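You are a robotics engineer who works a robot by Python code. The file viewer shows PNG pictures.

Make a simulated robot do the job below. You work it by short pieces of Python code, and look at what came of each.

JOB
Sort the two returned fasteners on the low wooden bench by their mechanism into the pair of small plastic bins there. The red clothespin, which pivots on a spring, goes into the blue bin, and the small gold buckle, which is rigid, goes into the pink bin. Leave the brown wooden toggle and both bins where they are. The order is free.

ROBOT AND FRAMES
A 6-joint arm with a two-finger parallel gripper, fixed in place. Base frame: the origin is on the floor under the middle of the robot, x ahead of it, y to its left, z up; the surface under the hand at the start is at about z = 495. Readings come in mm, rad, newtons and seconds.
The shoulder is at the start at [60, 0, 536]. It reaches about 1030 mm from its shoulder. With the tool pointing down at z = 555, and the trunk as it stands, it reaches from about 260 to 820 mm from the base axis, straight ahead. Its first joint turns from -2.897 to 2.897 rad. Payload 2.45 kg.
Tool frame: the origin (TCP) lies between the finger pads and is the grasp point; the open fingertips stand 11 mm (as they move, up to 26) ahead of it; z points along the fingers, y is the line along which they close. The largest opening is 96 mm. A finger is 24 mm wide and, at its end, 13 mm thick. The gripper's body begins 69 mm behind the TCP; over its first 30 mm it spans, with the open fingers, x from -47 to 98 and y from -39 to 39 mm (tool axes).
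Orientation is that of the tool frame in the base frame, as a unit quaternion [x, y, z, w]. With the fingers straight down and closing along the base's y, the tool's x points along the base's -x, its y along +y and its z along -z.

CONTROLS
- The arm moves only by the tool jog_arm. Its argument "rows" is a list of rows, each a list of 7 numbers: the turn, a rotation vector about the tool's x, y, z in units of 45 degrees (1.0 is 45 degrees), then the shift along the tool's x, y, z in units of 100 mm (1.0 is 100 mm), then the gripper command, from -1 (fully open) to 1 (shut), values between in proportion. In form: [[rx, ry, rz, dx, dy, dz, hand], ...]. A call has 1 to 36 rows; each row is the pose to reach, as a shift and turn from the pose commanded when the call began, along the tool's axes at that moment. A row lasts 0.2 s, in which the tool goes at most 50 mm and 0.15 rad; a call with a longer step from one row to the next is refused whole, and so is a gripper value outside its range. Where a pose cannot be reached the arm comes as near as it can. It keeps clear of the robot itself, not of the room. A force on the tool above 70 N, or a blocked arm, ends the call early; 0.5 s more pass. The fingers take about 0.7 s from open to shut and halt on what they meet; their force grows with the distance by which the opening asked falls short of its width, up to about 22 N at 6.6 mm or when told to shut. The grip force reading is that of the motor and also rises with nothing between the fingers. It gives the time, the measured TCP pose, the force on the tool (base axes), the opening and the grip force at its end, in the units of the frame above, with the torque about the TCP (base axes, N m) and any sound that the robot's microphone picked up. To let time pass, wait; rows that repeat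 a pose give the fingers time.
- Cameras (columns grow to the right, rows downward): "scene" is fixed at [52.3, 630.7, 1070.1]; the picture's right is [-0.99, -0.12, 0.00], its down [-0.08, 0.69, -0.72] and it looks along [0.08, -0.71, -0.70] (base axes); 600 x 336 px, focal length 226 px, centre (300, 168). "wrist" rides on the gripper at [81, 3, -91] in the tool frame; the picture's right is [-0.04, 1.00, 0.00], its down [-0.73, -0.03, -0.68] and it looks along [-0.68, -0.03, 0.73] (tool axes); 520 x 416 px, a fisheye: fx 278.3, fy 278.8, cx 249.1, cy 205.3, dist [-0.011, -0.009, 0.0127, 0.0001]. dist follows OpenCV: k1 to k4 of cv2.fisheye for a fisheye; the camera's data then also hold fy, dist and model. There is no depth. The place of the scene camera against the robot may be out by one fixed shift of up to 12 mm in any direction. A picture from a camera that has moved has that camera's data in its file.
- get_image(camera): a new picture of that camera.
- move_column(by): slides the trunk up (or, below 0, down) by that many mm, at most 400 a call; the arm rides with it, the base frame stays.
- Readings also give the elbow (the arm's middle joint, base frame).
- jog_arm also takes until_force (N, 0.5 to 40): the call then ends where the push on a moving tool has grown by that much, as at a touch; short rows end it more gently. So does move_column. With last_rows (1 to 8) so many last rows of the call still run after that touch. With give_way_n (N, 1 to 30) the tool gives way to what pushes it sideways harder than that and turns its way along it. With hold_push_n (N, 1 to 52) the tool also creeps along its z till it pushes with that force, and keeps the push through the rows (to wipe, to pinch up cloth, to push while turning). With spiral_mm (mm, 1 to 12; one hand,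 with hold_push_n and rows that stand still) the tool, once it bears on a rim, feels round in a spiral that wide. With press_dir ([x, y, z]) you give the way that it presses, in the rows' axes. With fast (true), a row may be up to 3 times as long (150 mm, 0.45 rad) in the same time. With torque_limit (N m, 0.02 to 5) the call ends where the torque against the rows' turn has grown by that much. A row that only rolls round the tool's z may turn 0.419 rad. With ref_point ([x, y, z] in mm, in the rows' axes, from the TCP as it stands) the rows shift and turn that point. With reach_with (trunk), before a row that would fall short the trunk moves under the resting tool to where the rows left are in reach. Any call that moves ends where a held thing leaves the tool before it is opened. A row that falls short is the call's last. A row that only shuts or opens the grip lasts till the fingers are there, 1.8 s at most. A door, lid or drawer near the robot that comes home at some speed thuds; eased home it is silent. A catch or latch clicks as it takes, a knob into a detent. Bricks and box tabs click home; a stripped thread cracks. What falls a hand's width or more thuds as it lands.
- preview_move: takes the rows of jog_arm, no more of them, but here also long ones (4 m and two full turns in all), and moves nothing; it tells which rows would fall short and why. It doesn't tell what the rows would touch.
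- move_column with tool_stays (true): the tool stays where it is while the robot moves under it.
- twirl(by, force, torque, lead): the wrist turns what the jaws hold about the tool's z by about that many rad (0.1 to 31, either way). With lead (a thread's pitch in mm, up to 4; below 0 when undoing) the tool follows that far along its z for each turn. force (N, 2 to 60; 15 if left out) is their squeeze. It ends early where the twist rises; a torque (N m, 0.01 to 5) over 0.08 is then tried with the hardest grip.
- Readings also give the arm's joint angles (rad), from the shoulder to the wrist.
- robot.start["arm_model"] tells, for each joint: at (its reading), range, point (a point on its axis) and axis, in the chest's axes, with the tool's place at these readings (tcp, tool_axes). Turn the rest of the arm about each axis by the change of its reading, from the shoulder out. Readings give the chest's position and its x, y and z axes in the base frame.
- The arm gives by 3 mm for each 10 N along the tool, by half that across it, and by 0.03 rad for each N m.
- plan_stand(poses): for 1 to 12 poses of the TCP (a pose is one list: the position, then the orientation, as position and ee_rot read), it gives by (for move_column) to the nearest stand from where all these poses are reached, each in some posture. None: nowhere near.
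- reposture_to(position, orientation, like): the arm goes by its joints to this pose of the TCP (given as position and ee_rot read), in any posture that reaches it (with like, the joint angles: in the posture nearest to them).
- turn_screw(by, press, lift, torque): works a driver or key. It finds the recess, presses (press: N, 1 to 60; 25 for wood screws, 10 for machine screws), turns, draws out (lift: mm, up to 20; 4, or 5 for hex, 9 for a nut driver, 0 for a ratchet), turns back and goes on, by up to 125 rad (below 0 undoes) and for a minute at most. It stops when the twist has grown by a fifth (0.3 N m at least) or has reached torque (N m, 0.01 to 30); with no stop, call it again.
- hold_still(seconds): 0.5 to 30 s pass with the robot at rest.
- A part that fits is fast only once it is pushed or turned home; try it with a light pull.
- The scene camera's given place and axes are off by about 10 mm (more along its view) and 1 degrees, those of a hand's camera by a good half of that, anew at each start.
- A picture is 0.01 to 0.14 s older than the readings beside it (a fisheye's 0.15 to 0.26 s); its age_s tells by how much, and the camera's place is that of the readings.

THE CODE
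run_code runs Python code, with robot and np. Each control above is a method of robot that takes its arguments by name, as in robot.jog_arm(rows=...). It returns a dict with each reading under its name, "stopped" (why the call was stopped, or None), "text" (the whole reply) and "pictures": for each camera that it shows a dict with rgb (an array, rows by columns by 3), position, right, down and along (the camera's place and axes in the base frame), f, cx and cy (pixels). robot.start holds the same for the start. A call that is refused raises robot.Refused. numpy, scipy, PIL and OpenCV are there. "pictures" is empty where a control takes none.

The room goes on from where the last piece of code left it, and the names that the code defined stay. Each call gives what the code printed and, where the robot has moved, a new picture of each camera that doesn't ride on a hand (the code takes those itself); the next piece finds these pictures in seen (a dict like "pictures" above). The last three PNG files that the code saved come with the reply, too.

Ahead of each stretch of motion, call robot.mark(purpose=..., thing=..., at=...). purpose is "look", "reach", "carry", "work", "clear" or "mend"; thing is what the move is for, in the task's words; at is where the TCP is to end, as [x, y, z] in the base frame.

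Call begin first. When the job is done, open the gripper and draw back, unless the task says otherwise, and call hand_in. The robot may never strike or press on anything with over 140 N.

Request:
begin()

```text
The code runs in /workdir/runs/start0.
time: 0.0
position: [280.4, 451.7, 821.8]
ee_rot: [0.001, 1.0, 0.0, 0.001]
contact_force: [0.0, 0.2, -0.3]
ft_torque: [0.02, 0.0, -0.01]
opening: 96.2
gripper_force: 0.1
joint angles: [-1.119, 0.229, 0.0, 1.154, 0.0, 1.759, 1.119]
elbow: [113.0, 118.8, 932.3]
trunk travel left (down, up): [-71.0, 79.0]
chest position: [0.4, 0.6, 535.0]
chest axes: [[1.0, -0.0002, 0.0], [0.0002, 1.0, -0.0003], [0.0, 0.0003, 1.0]]
at 0 s; pictures: scene
```

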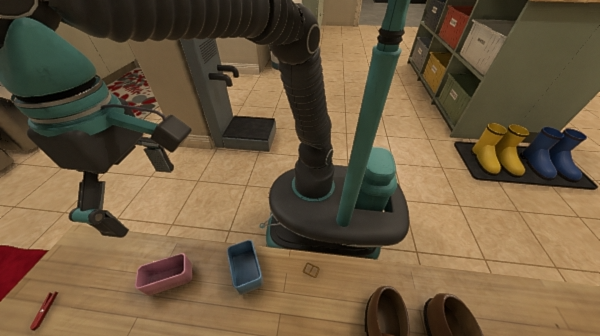

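```python
from PIL import Image
import cv2
print(robot.start.keys())
print(robot.start['arm_model'])
s=robot.get_image(camera='scene'); w=robot.get_image(camera='wrist')
print(s['text']); print(w['text'])
S=s['pictures']['scene']; W=w['pictures']['wrist']
print({k:v for k,v in S.items() if k!='rgb'}); print({k:v for k,v in W.items() if k!='rgb'})
Image.fromarray(S['rgb']).resize((1800,1008),Image.LANCZOS).save('s.png')
Image.fromarray(W['rgb']).resize((1560,1248),Image.LANCZOS).save('w.png')
```

```text
dict_keys(['stopped', 'text', 'time', 'position', 'ee_rot', 'contact_force', 'ft_torque', 'opening', 'gripper_force', 'joint angles', 'elbow', 'trunk travel left (down, up)', 'chest position', 'chest axes', 'pictures', 'arm_model'])
{'at': [-1.11823, 0.22811, 0.0, 1.15401, -0.00017, 1.75947, 1.11823], 'range': [[-2.86234, 2.86234], [-1.46608, 2.05949], [0.0, 0.0], [0.03491, 2.56563], [-2.86234, 2.86234], [-2.00713, 2.00713], [-3.00197, 3.00197]], 'point': [[60.0, -0.1, -174.9], [60.0, -0.2, 0.1], [72.3, 25.2, 121.6], [118.2, 119.4, 396.3], [167.7, 221.2, 458.7], [279.8, 451.9, 507.7], [279.8, 451.9, 437.7]], 'axis': [[0.0, 0.0003, -1.0], [-0.8994, 0.4372, 0.0001], [0.0, 0.0, 0.0], [-0.8994, 0.4372, 0.0001], [0.4295, 0.8833, 0.1879], [-0.8993, 0.4372, 0.0], [0.0001, 0.0003, -1.0]], 'slides': [False, False, False, False, False, False, False], 'tcp': [279.8, 451.9, 286.1], 'tool_axes': [[-1.0, 0.0, -0.0001], [0.0, 1.0, 0.0003], [0.0001, 0.0003, -1.0]]}
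taken
taken
{'position': array([  52.3,  630.7, 1070.1]), 'right': array([-0.9932, -0.1162,  0.    ]), 'down': array([-0.0811,  0.6933, -0.716 ]), 'along': array([ 0.0832, -0.7112, -0.6981]), 'f': 226.2, 'cx': 300.0, 'cy': 168.0, 'age_s': 0.07}
{'position': array([198.2, 455.2, 911.1]), 'right': array([ 3.990e-02,  9.992e-01, -5.000e-04]), 'down': array([ 0.7331, -0.029 ,  0.6794]), 'along': array([ 0.6789, -0.0275, -0.7337]), 'f': 278.3, 'cx': 249.1, 'cy': 205.3, 'fy': 278.8, 'dist': array([-0.011 , -0.009 ,  0.0127,  0.0001]), 'model': 'fisheye', 'age_s': 0.235}
at 0 s; pictures: s.png, w.png
```

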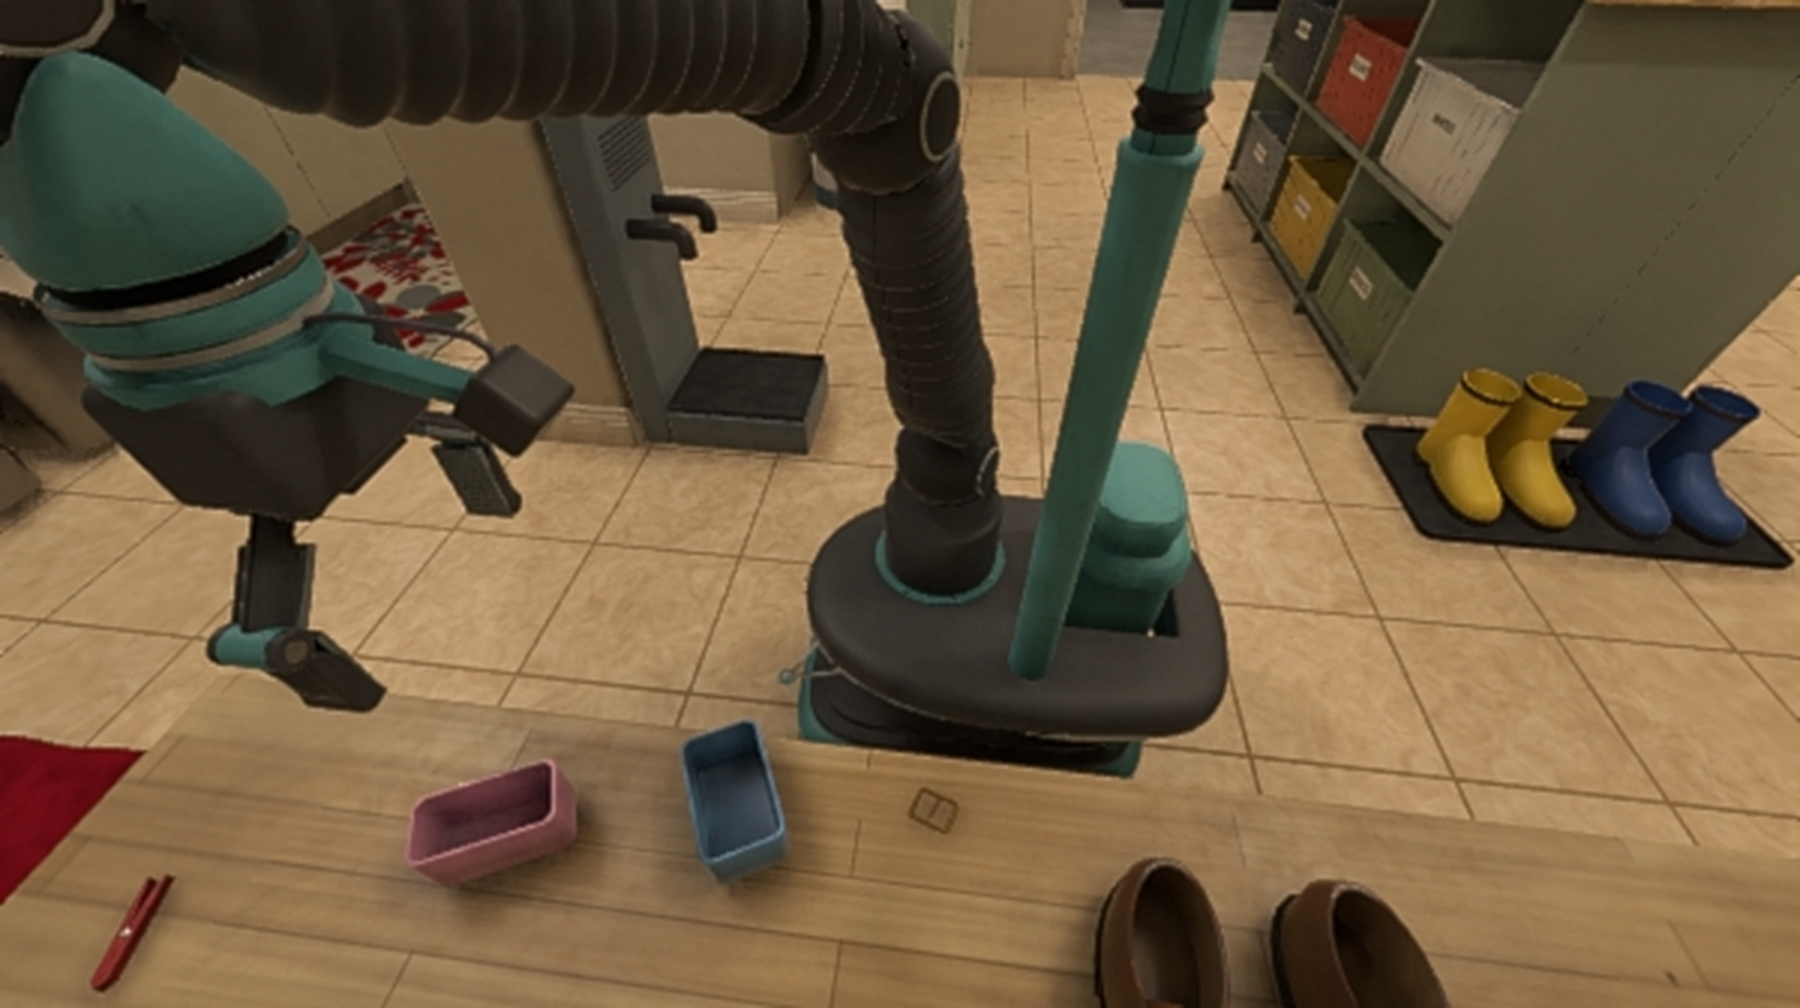

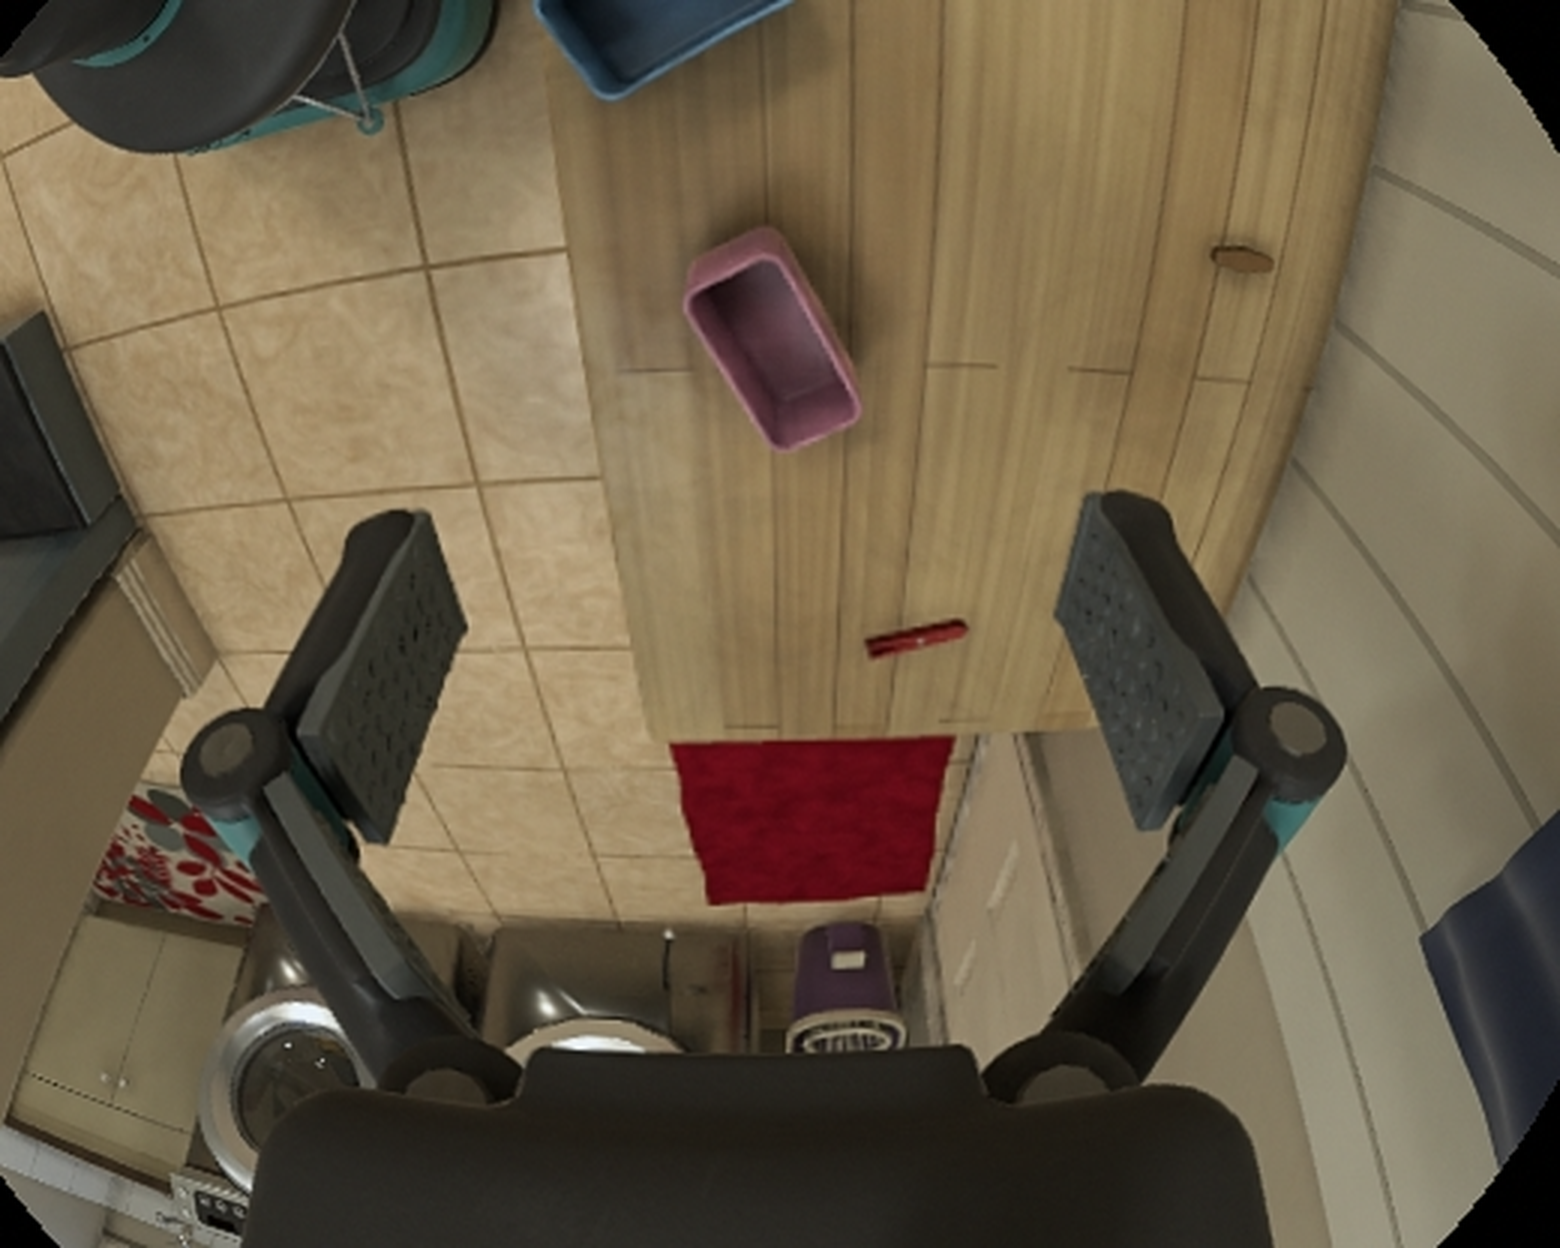

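```python
from scipy.spatial.transform import Rotation as Rot
def ray(P,u,v):
    if P.get('model')=='fisheye':
        K=np.array([[P['f'],0,P['cx']],[0,P['fy'],P['cy']],[0,0,1.]])
        x,y=cv2.fisheye.undistortPoints(np.array([[[u,v]]],float),K,np.array(P['dist'],float))[0,0]
    else:
        x,y=(u-P['cx'])/P['f'],(v-P['cy'])/P['f']
    d=np.array(P['along'])+x*np.array(P['right'])+y*np.array(P['down'])
    return np.array(P['position'],float),d/np.linalg.norm(d)
def onz(P,u,v,z):
    o,d=ray(P,u,v); return o+d*(z-o[2])/d[2]
def proj(P,X):
    X=np.array(X,float)-P['position']
    c=np.array([X@P['right'],X@P['down'],X@P['along']])
    if P.get('model')=='fisheye':
        r=np.hypot(c[0],c[1]); th=np.arctan2(r,c[2]); k=P['dist']
        td=th*(1+k[0]*th**2+k[1]*th**4+k[2]*th**6+k[3]*th**8)
        return np.array([P['cx']+P['f']*td*c[0]/r,P['cy']+P['fy']*td*c[1]/r])
    return np.array([P['cx']+P['f']*c[0]/c[2],P['cy']+P['f']*c[1]/c[2]])
def tri(obs):
    A=np.zeros((3,3));b=np.zeros(3);R=[]
    for P,u,v in obs:
        o,d=ray(P,u,v);M=np.eye(3)-np.outer(d,d);A+=M;b+=M@o;R.append((o,M))
    X=np.linalg.solve(A,b)
    return X.round(1),[round(float(np.linalg.norm(M@(X-o))),1) for o,M in R]
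def crop(P,u0,v0,u1,v1,k,name):
    Image.fromarray(P['rgb']).crop((u0,v0,u1,v1)).resize(((u1-u0)*k,(v1-v0)*k),Image.BICUBIC).save(name)
f3=lambda u,v:((u+.5)/3-.5,(v+.5)/3-.5)
S0,W0=S,W
np.set_printoptions(precision=1,suppress=True)
for n,a,b in [('pin jaw',(99,985),(965,628)),('pin tail',(160,880),(868,648)),('pink1',(553,760),(686,297)),('pink2',(415,808),(781,452)),('pink3',(410,868),(861,414)),('pink4',(553,822),(772,250)),('blue',(684,743),(608,98))]:
    print(n,onz(S,*f3(*a),500),onz(W,*f3(*b),500),tri([(S,*f3(*a)),(W,*f3(*b))]))
print('buckle',onz(S,*f3(933,810),497))
for p in [(921,788),(958,803),(946,832),(909,815)]: print(onz(S,*f3(*p),497))
for p in [(684,743),(755,719),(785,835),(710,863)]: print('blue',onz(S,*f3(*p),540))
print('toggle',onz(W,*f3(1241,258),500))
crop(S,290,250,334,290,20,'a.png');crop(S,15,280,75,336,16,'b.png');crop(W,275,195,335,235,16,'c.png')
```

```text
pin jaw [620.1 591.2 500. ] [595. 590. 500.] (array([603.9, 591.4, 503.6]), [8.9, 8.9])
pin tail [637.6 525.8 500. ] [611.5 522.4 500. ] (array([632.6, 525.2, 492. ]), [9.2, 9.2])
pink1 [383.6 400.2 500. ] [353.  416.7 500. ] (array([331.2, 427.9, 577.1]), [8.0, 8.0])
pink2 [477.  452.3 500. ] [450.6 463.7 500. ] (array([431.6, 465.6, 547. ]), [8.8, 8.8])
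pink3 [452.3 495.6 500. ] [426.6 509.1 500. ] (array([407.8, 505.7, 549.8]), [8.2, 8.2])
pink4 [358.5 449.7 500. ] [329.  461.7 500. ] (array([317.2, 465.4, 561.5]), [8.7, 8.7])
blue [275.9 371.9 500. ] [244.2 387.1 500. ] (array([239.3, 405.1, 582.6]), [6.1, 6.1])
buckle [ 52.3 403.1 497. ]
[ 63.9 386.  497. ]
[ 32. 395. 497.]
[ 40.4 419.3 497. ]
[ 71.6 409.4 497. ]
blue [260.2 390.1 540. ]
blue [208.  362.4 540. ]
blue [160.5 451.3 540. ]
blue [210.  476.6 540. ]
toggle [317.9 724.7 500. ]
at 0 s; pictures: a.png, b.png, c.png
```

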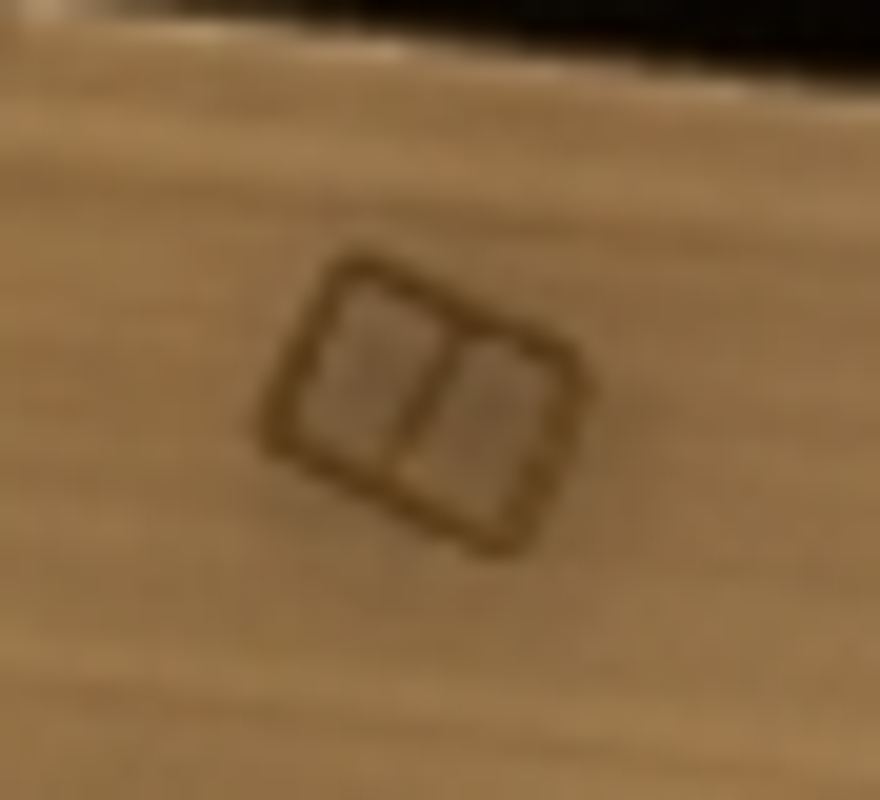

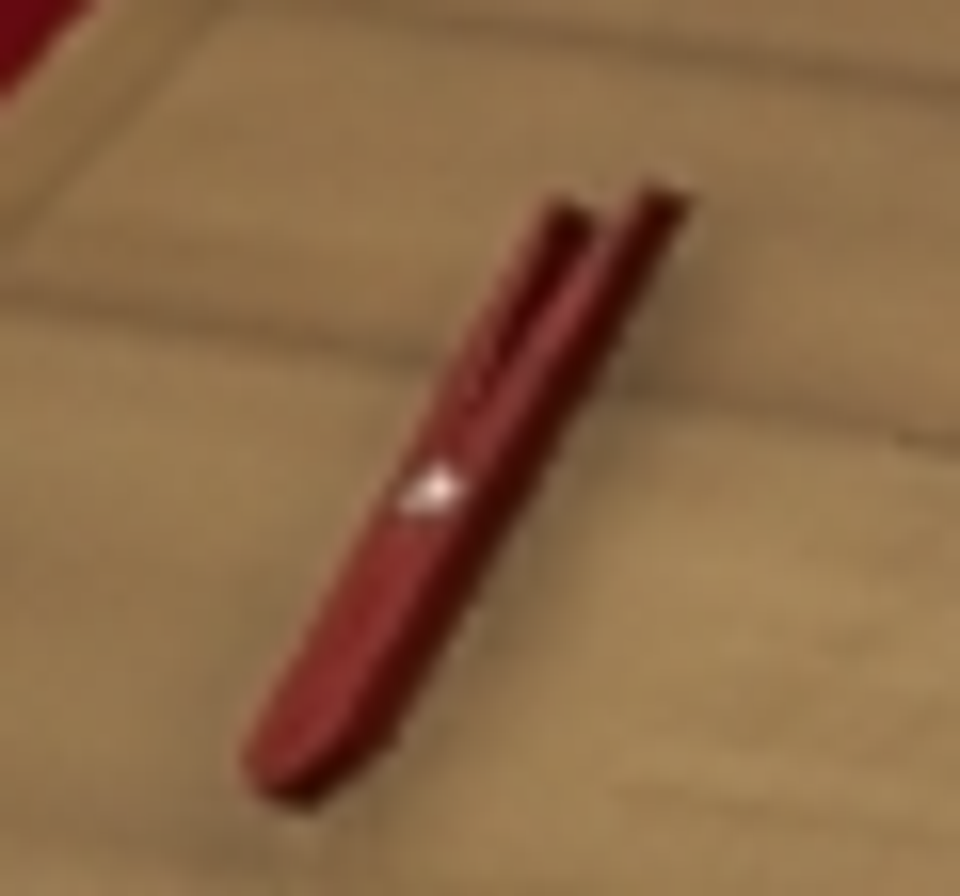

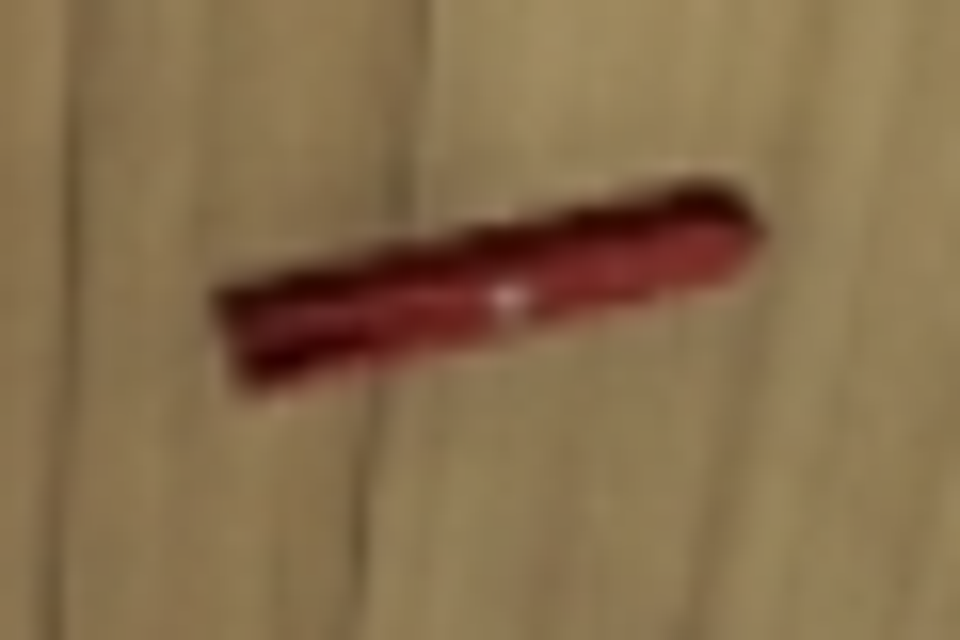

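```python
p0=np.array(robot.start['position']);R0=Rot.from_quat(robot.start['ee_rot'])
def toolcam(P,p,R):
    Q=dict(P);M=R.as_matrix()
    Q['position']=M.T@(P['position']-p)
    for k in('right','down','along'):Q[k]=M.T@P[k]
    return Q
WT=toolcam(W0,p0,R0)
np.set_printoptions(precision=3)
print(WT['position'],WT['right'],WT['down'],WT['along'])
np.set_printoptions(precision=1)
def ony(P,u,v,y):
    o,d=ray(P,u,v); return o+d*(y-o[1])/d[1]
for p in [(428,513),(467,628),(386,843),(320,737)]: print('L',ony(WT,*f3(*p),-48.1))
for p in [(1087,495),(1056,613),(1143,828),(1203,716)]: print('R',ony(WT,*f3(*p),48.1))
for p in [(1398,10),(1305,420),(1230,610),(650,740),(550,80),(1085,728)]: print('bench',onz(W0,*f3(*p),495))
for p in [(1422,940),(1559,820),(1500,1160)]: print('navy',ony(W0,*f3(*p),800),ony(W0,*f3(*p),740))
crop(W0,50,155,170,295,8,'a.png');crop(W0,340,150,460,290,8,'b.png');crop(S0,20,100,200,250,7,'c.png')
```

```text
[ 82.028   3.336 -89.464] [-0.038  0.999  0.001] [-0.735 -0.028 -0.678] [-0.677 -0.026  0.735]
L [ 14.2 -48.1   9.3]
L [-10.  -48.1   9.5]
L [ -6.2 -48.1 -35.9]
L [ 15.8 -48.1 -35.8]
R [19.  48.1  2. ]
R [-3.4 48.1  2.2]
R [ -0.2  48.1 -39.9]
R [ 20.6  48.1 -39.8]
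bench [150.7 808.7 495. ]
bench [422.5 810.4 495. ]
bench [590.6 807.3 495. ]
bench [713.6 355.9 495. ]
bench [231.9 359.1 495. ]
bench [720.3 715.3 495. ]
navy [551.8 800.  796.9] [490.3 740.  816.8]
navy [433.5 800.  802.2] [392.5 740.  821.1]
navy [549.8 800.  927. ] [488.6 740.  924.2]
at 0 s; pictures: a.png, b.png, c.png
```

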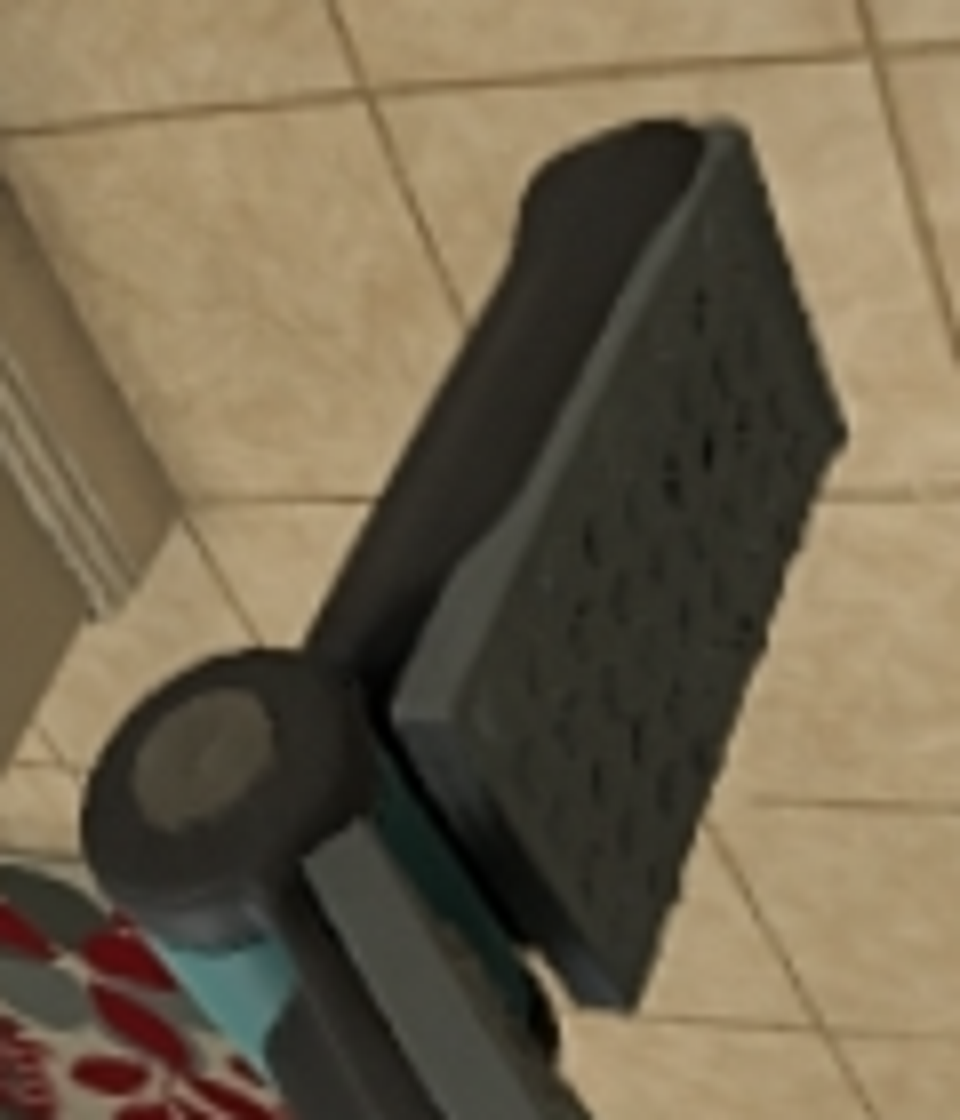

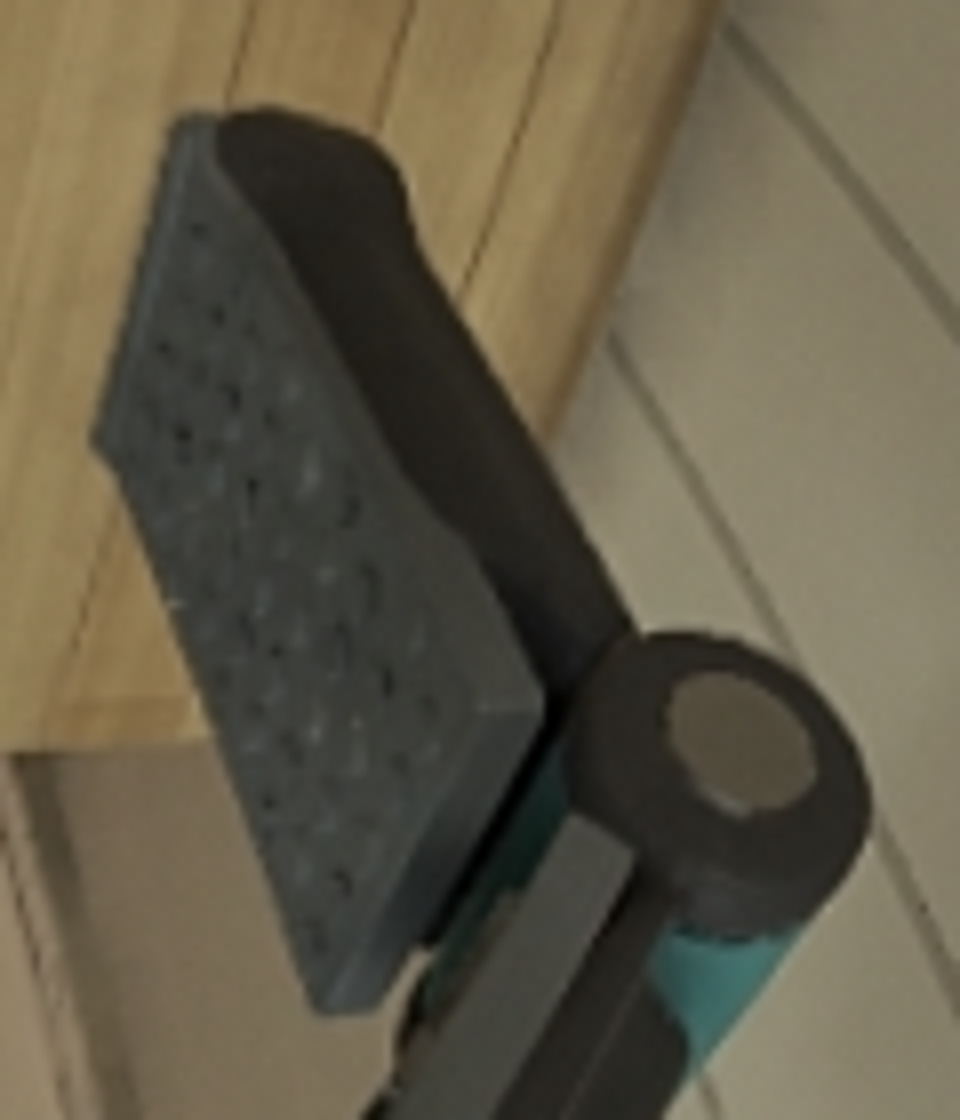

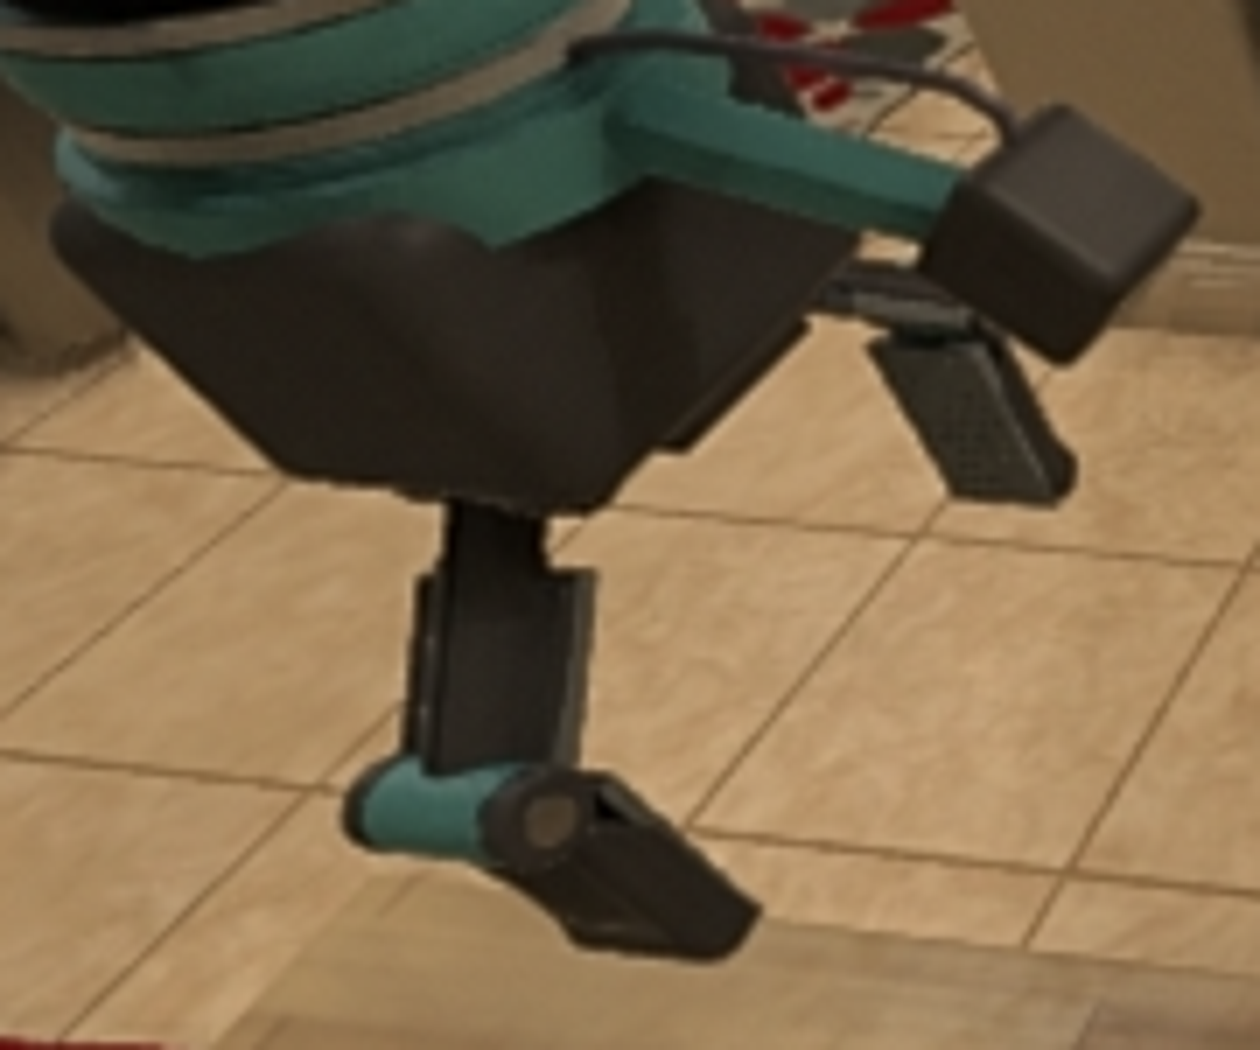

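```python
def Rdown(yaw):
    a=np.radians(yaw);x=np.array([np.cos(a),np.sin(a),0]);z=np.array([0,0,-1.])
    return Rot.from_matrix(np.c_[x,np.cross(z,x),z])
hand=lambda o:float(np.clip(1-2*o/96.2,-1,1))
last=robot.start;H=-1.0
def mkrows(ctrl,yaw,h1=None,vmax=42,hspan=(0,.8),rspan=(0,1),nmin=3):
    # Bezier path from the present pose through control points, eased at both ends
    p=np.array(last['position'],float);R=Rot.from_quat(last['ee_rot'])
    C=np.array([p]+[np.array(c,float) for c in ctrl]);t=np.linspace(0,1,400)[:,None,None]
    B=np.repeat(C[None],400,0)
    while B.shape[1]>1:B=B[:,:-1]*(1-t)+B[:,1:]*t
    B=B[:,0];L=np.r_[0,np.cumsum(np.linalg.norm(np.diff(B,axis=0),axis=1))]
    rv=(R.inv()*Rdown(yaw)).as_rotvec() if yaw is not None else np.zeros(3)
    h1=H if h1 is None else h1
    for n in range(nmin,37):
        u=np.arange(0,n+1)/n;s=u*u*(3-2*u)
        P=np.c_[[np.interp(s*L[-1],L,B[:,i]) for i in range(3)]].T
        sr=np.clip((s-rspan[0])/(rspan[1]-rspan[0]),0,1);sh=np.clip((s-hspan[0])/(hspan[1]-hspan[0]),0,1)
        if np.diff(s).max()*L[-1]<=vmax and np.diff(sr).max()*np.linalg.norm(rv)<=0.14:break
    return [[*map(float,rv*sr[i]/(np.pi/4)),*map(float,R.inv().apply(P[i]-p)/100),float(H+(h1-H)*sh[i])] for i in range(1,n+1)]
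def run(rows,**k):
    global last,H
    last=robot.jog_arm(rows=rows,**k);H=rows[-1][6];print(last['text']);return last
views=[(W0,p0,R0)]
def snap(name='w.png'):
    P=robot.get_image(camera='wrist')['pictures']['wrist']
    views.append((P,np.array(last['position']),Rot.from_quat(last['ee_rot'])))
    Image.fromarray(P['rgb']).resize((1560,1248),Image.LANCZOS).save(name);return P
rows=mkrows([(560,545,760),(600,556,595)],104,hand(44))
pv=robot.preview_move(rows=rows);print(len(rows),pv['text'])
print(robot.plan_stand(poses=[[*p,*map(float,Rdown(y).as_quat())] for p,y in [((600,556,520),104),((190,440,550),120),((30,415,518),164),((30,415,518),74),((370,465,550),205)]])['text'])
```

```text
16 would fall short: row 10, 11, 12, 13, 14, 15, 16 (row 10: joint 5 at its end (1 is at the shoulder); short by 36.0 mm and 0.105 rad; no clear posture reaches the last pose from here; it does with the tool turned by [0.454, -0.262, 0.0] rad about the base axes; with reach_with the robot looks for a place from which the rows are in reach)
by: None
at 0 s; pictures: scene
```

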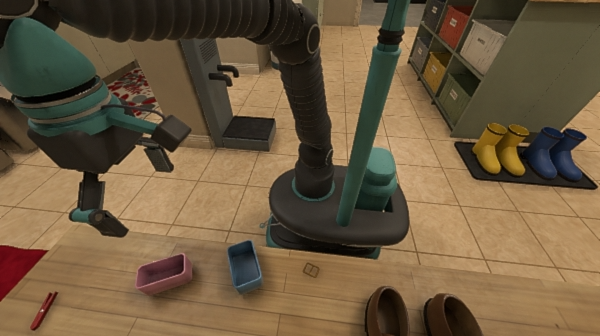

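```python
AM=robot.start['arm_model']
def fk(q,dz=0):
    T=np.eye(4)
    for a,pt,q0,qi in zip(AM['axis'],AM['point'],AM['at'],q):
        M=np.eye(4);r=Rot.from_rotvec(np.array(a)*(qi-q0)).as_matrix();M[:3,:3]=r;M[:3,3]=np.array(pt)-r@pt;T=T@M
    return T[:3,:3]@AM['tcp']+T[:3,3]+[0,0,535+dz],Rot.from_matrix(T[:3,:3]@np.array(AM['tool_axes']).T)
from scipy.optimize import least_squares
idx=[0,1,3,4,5,6];lo=np.array(AM['range'])[idx,0];hi=np.array(AM['range'])[idx,1]
def ik(p,R,dz=0,q0=None):
    def res(x):
        q=np.zeros(7);q[idx]=x;pp,RR=fk(q,dz);return np.r_[pp-p,300*(RR*R.inv()).as_rotvec()]
    r=least_squares(res,np.array(AM['at'] if q0 is None else q0)[idx],bounds=(lo,hi));return [round(float(v),2) for v in r.x],round(float(np.linalg.norm(r.fun)),1)
for dz in(0,40,75):
    for z in(520,560,595):print(dz,z,ik(np.array([600,556,z]),Rdown(104),dz))
for p,y in [((600,556,520),104),((600,556,560),104),((600,556,595),104),((590,546,520),104),((570,530,595),104),((190,440,550),120),((30,415,518),164),((30,415,518),74),((30,415,518),254),((370,465,550),205)]:
    print(p,y,robot.plan_stand(poses=[[*p,*map(float,Rdown(y).as_quat())]])['text'],ik(np.array(p),Rdown(y),70))
```

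```text
0 520 ([-0.8, 1.15, 0.33, -0.0, 1.66, 2.13], 0.0)
0 560 ([-0.8, 1.17, 0.2, -0.0, 1.76, 2.13], 7.7)
0 595 ([-0.8, 1.12, 0.2, -0.0, 1.79, 2.13], 17.0)
40 520 ([-0.8, 1.1, 0.53, -0.0, 1.51, 2.13], 0.0)
40 560 ([-0.8, 1.15, 0.33, -0.0, 1.66, 2.13], 0.0)
40 595 ([-0.8, 1.17, 0.2, -0.0, 1.76, 2.13], 6.5)
75 520 ([-0.8, 1.11, 0.62, -0.0, 1.42, 2.13], 0.0)
75 560 ([-0.8, 1.11, 0.52, -0.0, 1.52, 2.13], 0.0)
75 595 ([-0.8, 1.15, 0.33, -0.0, 1.66, 2.13], 0.0)
(600, 556, 520) 104 by: None ([-0.8, 1.1, 0.61, -0.0, 1.43, 2.13], 0.0)
(600, 556, 560) 104 by: None ([-0.8, 1.11, 0.5, -0.0, 1.54, 2.13], 0.0)
(600, 556, 595) 104 by: None ([-0.8, 1.18, 0.27, -0.0, 1.7, 2.13], 0.0)
(590, 546, 520) 104 by: None ([-0.8, 1.03, 0.76, -0.0, 1.36, 2.13], 0.0)
(570, 530, 595) 104 by: None ([-0.8, 0.9, 0.82, -0.0, 1.42, 2.13], 0.0)
(190, 440, 550) 120 by: 0.0 ([-1.28, 0.26, 2.04, -0.0, 0.84, 2.33], 0.0)
(30, 415, 518) 164 by: 0.0 ([-1.64, 0.23, 2.19, -0.0, 0.72, 1.92], 0.0)
(30, 415, 518) 74 by: 0.0 ([-1.5, 0.22, 2.26, 0.31, 0.63, 3.0], 67.9)
(30, 415, 518) 254 by: 0.0 ([-1.64, 0.23, 2.19, -0.0, 0.72, 0.35], 0.0)
(370, 465, 550) 205 by: 0.0 ([-0.98, 0.46, 1.72, -0.0, 0.96, 0.55], 0.0)
at 0 s; pictures: scene
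```

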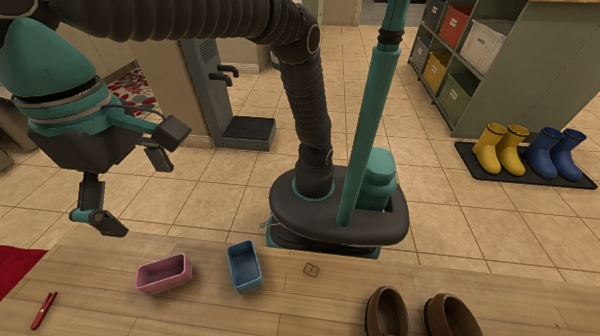

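```python
def row1(p,R,h=0):
    pp=np.array(last['position']);RR=Rot.from_quat(last['ee_rot'])
    return [*map(float,(RR.inv()*R).as_rotvec()/(np.pi/4)),*map(float,RR.inv().apply(np.array(p)-pp)/100),h]
for y in(104,284,180):
  for p in [(500,500,560),(550,520,560),(570,530,560),(590,546,540),(600,556,520)]:
    print(y,p,robot.preview_move(rows=[row1((450,480,620),Rdown(y)),row1(p,Rdown(y))])['text'],'|',robot.plan_stand(poses=[[*p,*map(float,Rdown(y).as_quat())]])['text'])
```

```text
104 (500, 500, 560) every row is in reach | by: 0.0
104 (550, 520, 560) every row is in reach | by: 0.0
104 (570, 530, 560) every row is in reach | by: None
104 (590, 546, 540) every row is in reach | by: None
104 (600, 556, 520) every row is in reach | by: None
284 (500, 500, 560) every row is in reach | by: 0.0
284 (550, 520, 560) every row is in reach | by: 0.0
284 (570, 530, 560) every row is in reach | by: None
284 (590, 546, 540) every row is in reach | by: None
284 (600, 556, 520) every row is in reach | by: None
180 (500, 500, 560) every row is in reach | by: 0.0
180 (550, 520, 560) every row is in reach | by: 0.0
180 (570, 530, 560) every row is in reach | by: None
180 (590, 546, 540) every row is in reach | by: None
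180 (600, 556, 520) every row is in reach | by: None
at 0 s; pictures: scene
```

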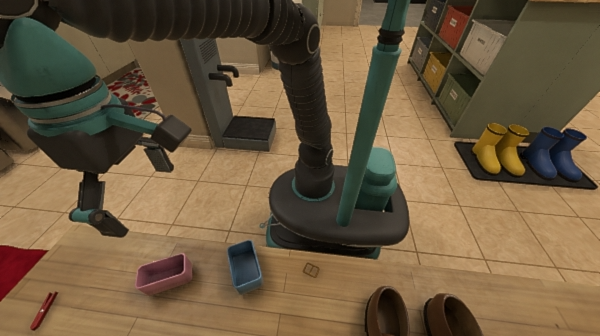

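```python
robot.mark(purpose='reach',thing='red clothespin',at=[600,556,523])
last=robot.move_column(by=70,tool_stays=True);print(last['text'])
rows=mkrows([(530,535,690),(592,552,585)],104,hand(44))
pv=robot.preview_move(rows=rows);print(len(rows),pv['text'])
if 'every row' in pv['text']:
    run(rows);W1=snap()
```

```text
time: 1.8
position: [279.7, 451.8, 820.3]
ee_rot: [0.001, 1.0, 0.0, 0.001]
contact_force: [0.4, 0.6, -0.3]
ft_torque: [0.01, 0.01, 0.0]
opening: 96.2
gripper_force: 0.1
joint angles: [-1.119, 0.192, 0.0, 1.391, 0.0, 1.559, 1.119]
elbow: [112.6, 103.7, 1007.2]
trunk travel left (down, up): [-141.0, 9.0]
chest position: [-0.2, 0.6, 606.4]
chest axes: [[1.0, 0.0, 0.0], [0.0, 1.0, -0.0003], [0.0, 0.0003, 1.0]]
15 every row is in reach
time: 5.2
position: [592.2, 553.4, 585.9]
ee_rot: [0.613, 0.79, -0.004, -0.001]
contact_force: [-0.6, -1.1, 0.2]
ft_torque: [-0.03, 0.04, -0.03]
opening: 44.4
gripper_force: 0.2
joint angles: [-0.805, 1.072, 0.0, 0.508, 0.002, 1.569, 2.124]
elbow: [327.3, 275.5, 770.1]
joints allow a turn about the tool's z of: [0.873, -5.061]
trunk travel left (down, up): [-141.0, 9.0]
chest position: [-0.1, 0.7, 606.4]
chest axes: [[1.0, 0.0, -0.0001], [0.0, 1.0, -0.0004], [0.0001, 0.0004, 1.0]]
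at 5 s; pictures: scene, w.png
```

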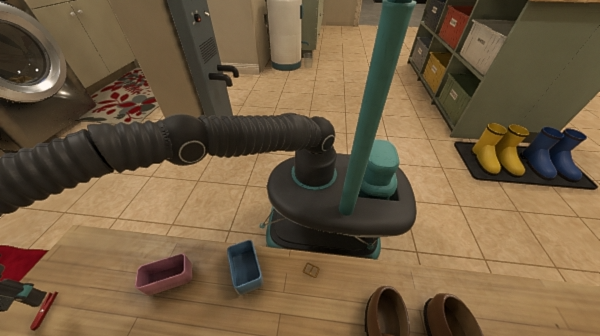

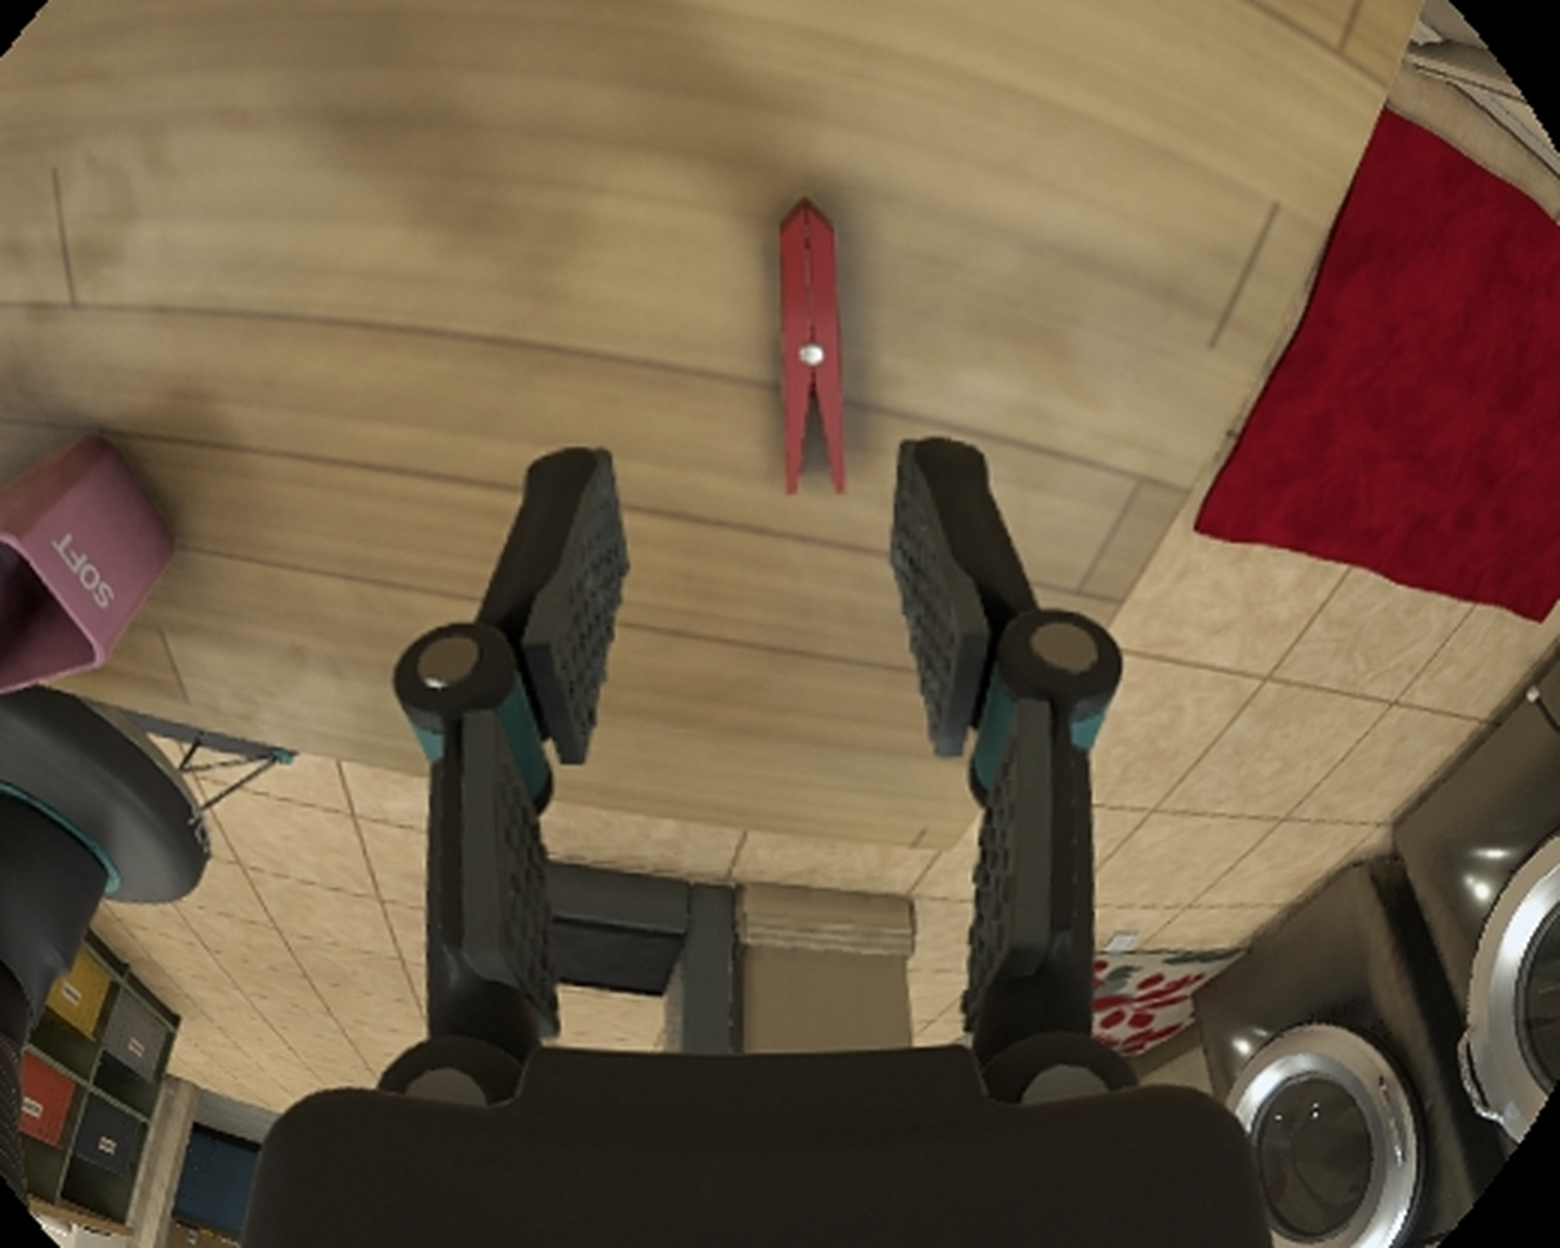

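```python
W1=snap()
crop(W1,160,140,345,265,8,'a.png');crop(W1,240,55,300,175,10,'b.png');crop(W0,190,100,380,260,8,'c.png')
for P,p,R in views:
    T=toolcam(P,p,R);print(T['position'],T['along'].round(4).tolist(),T['right'].round(4).tolist())
```

```text
[ 82.    3.3 -89.5] [-0.6775, -0.0261, 0.7351] [-0.0379, 0.9993, 0.0006]
[ 81.    2.1 -89. ] [-0.6784, -0.0259, 0.7342] [-0.0398, 0.9991, -0.0014]
[ 81.    2.1 -89. ] [-0.6784, -0.0259, 0.7342] [-0.0398, 0.9991, -0.0014]
at 5 s; pictures: a.png, b.png, c.png
```

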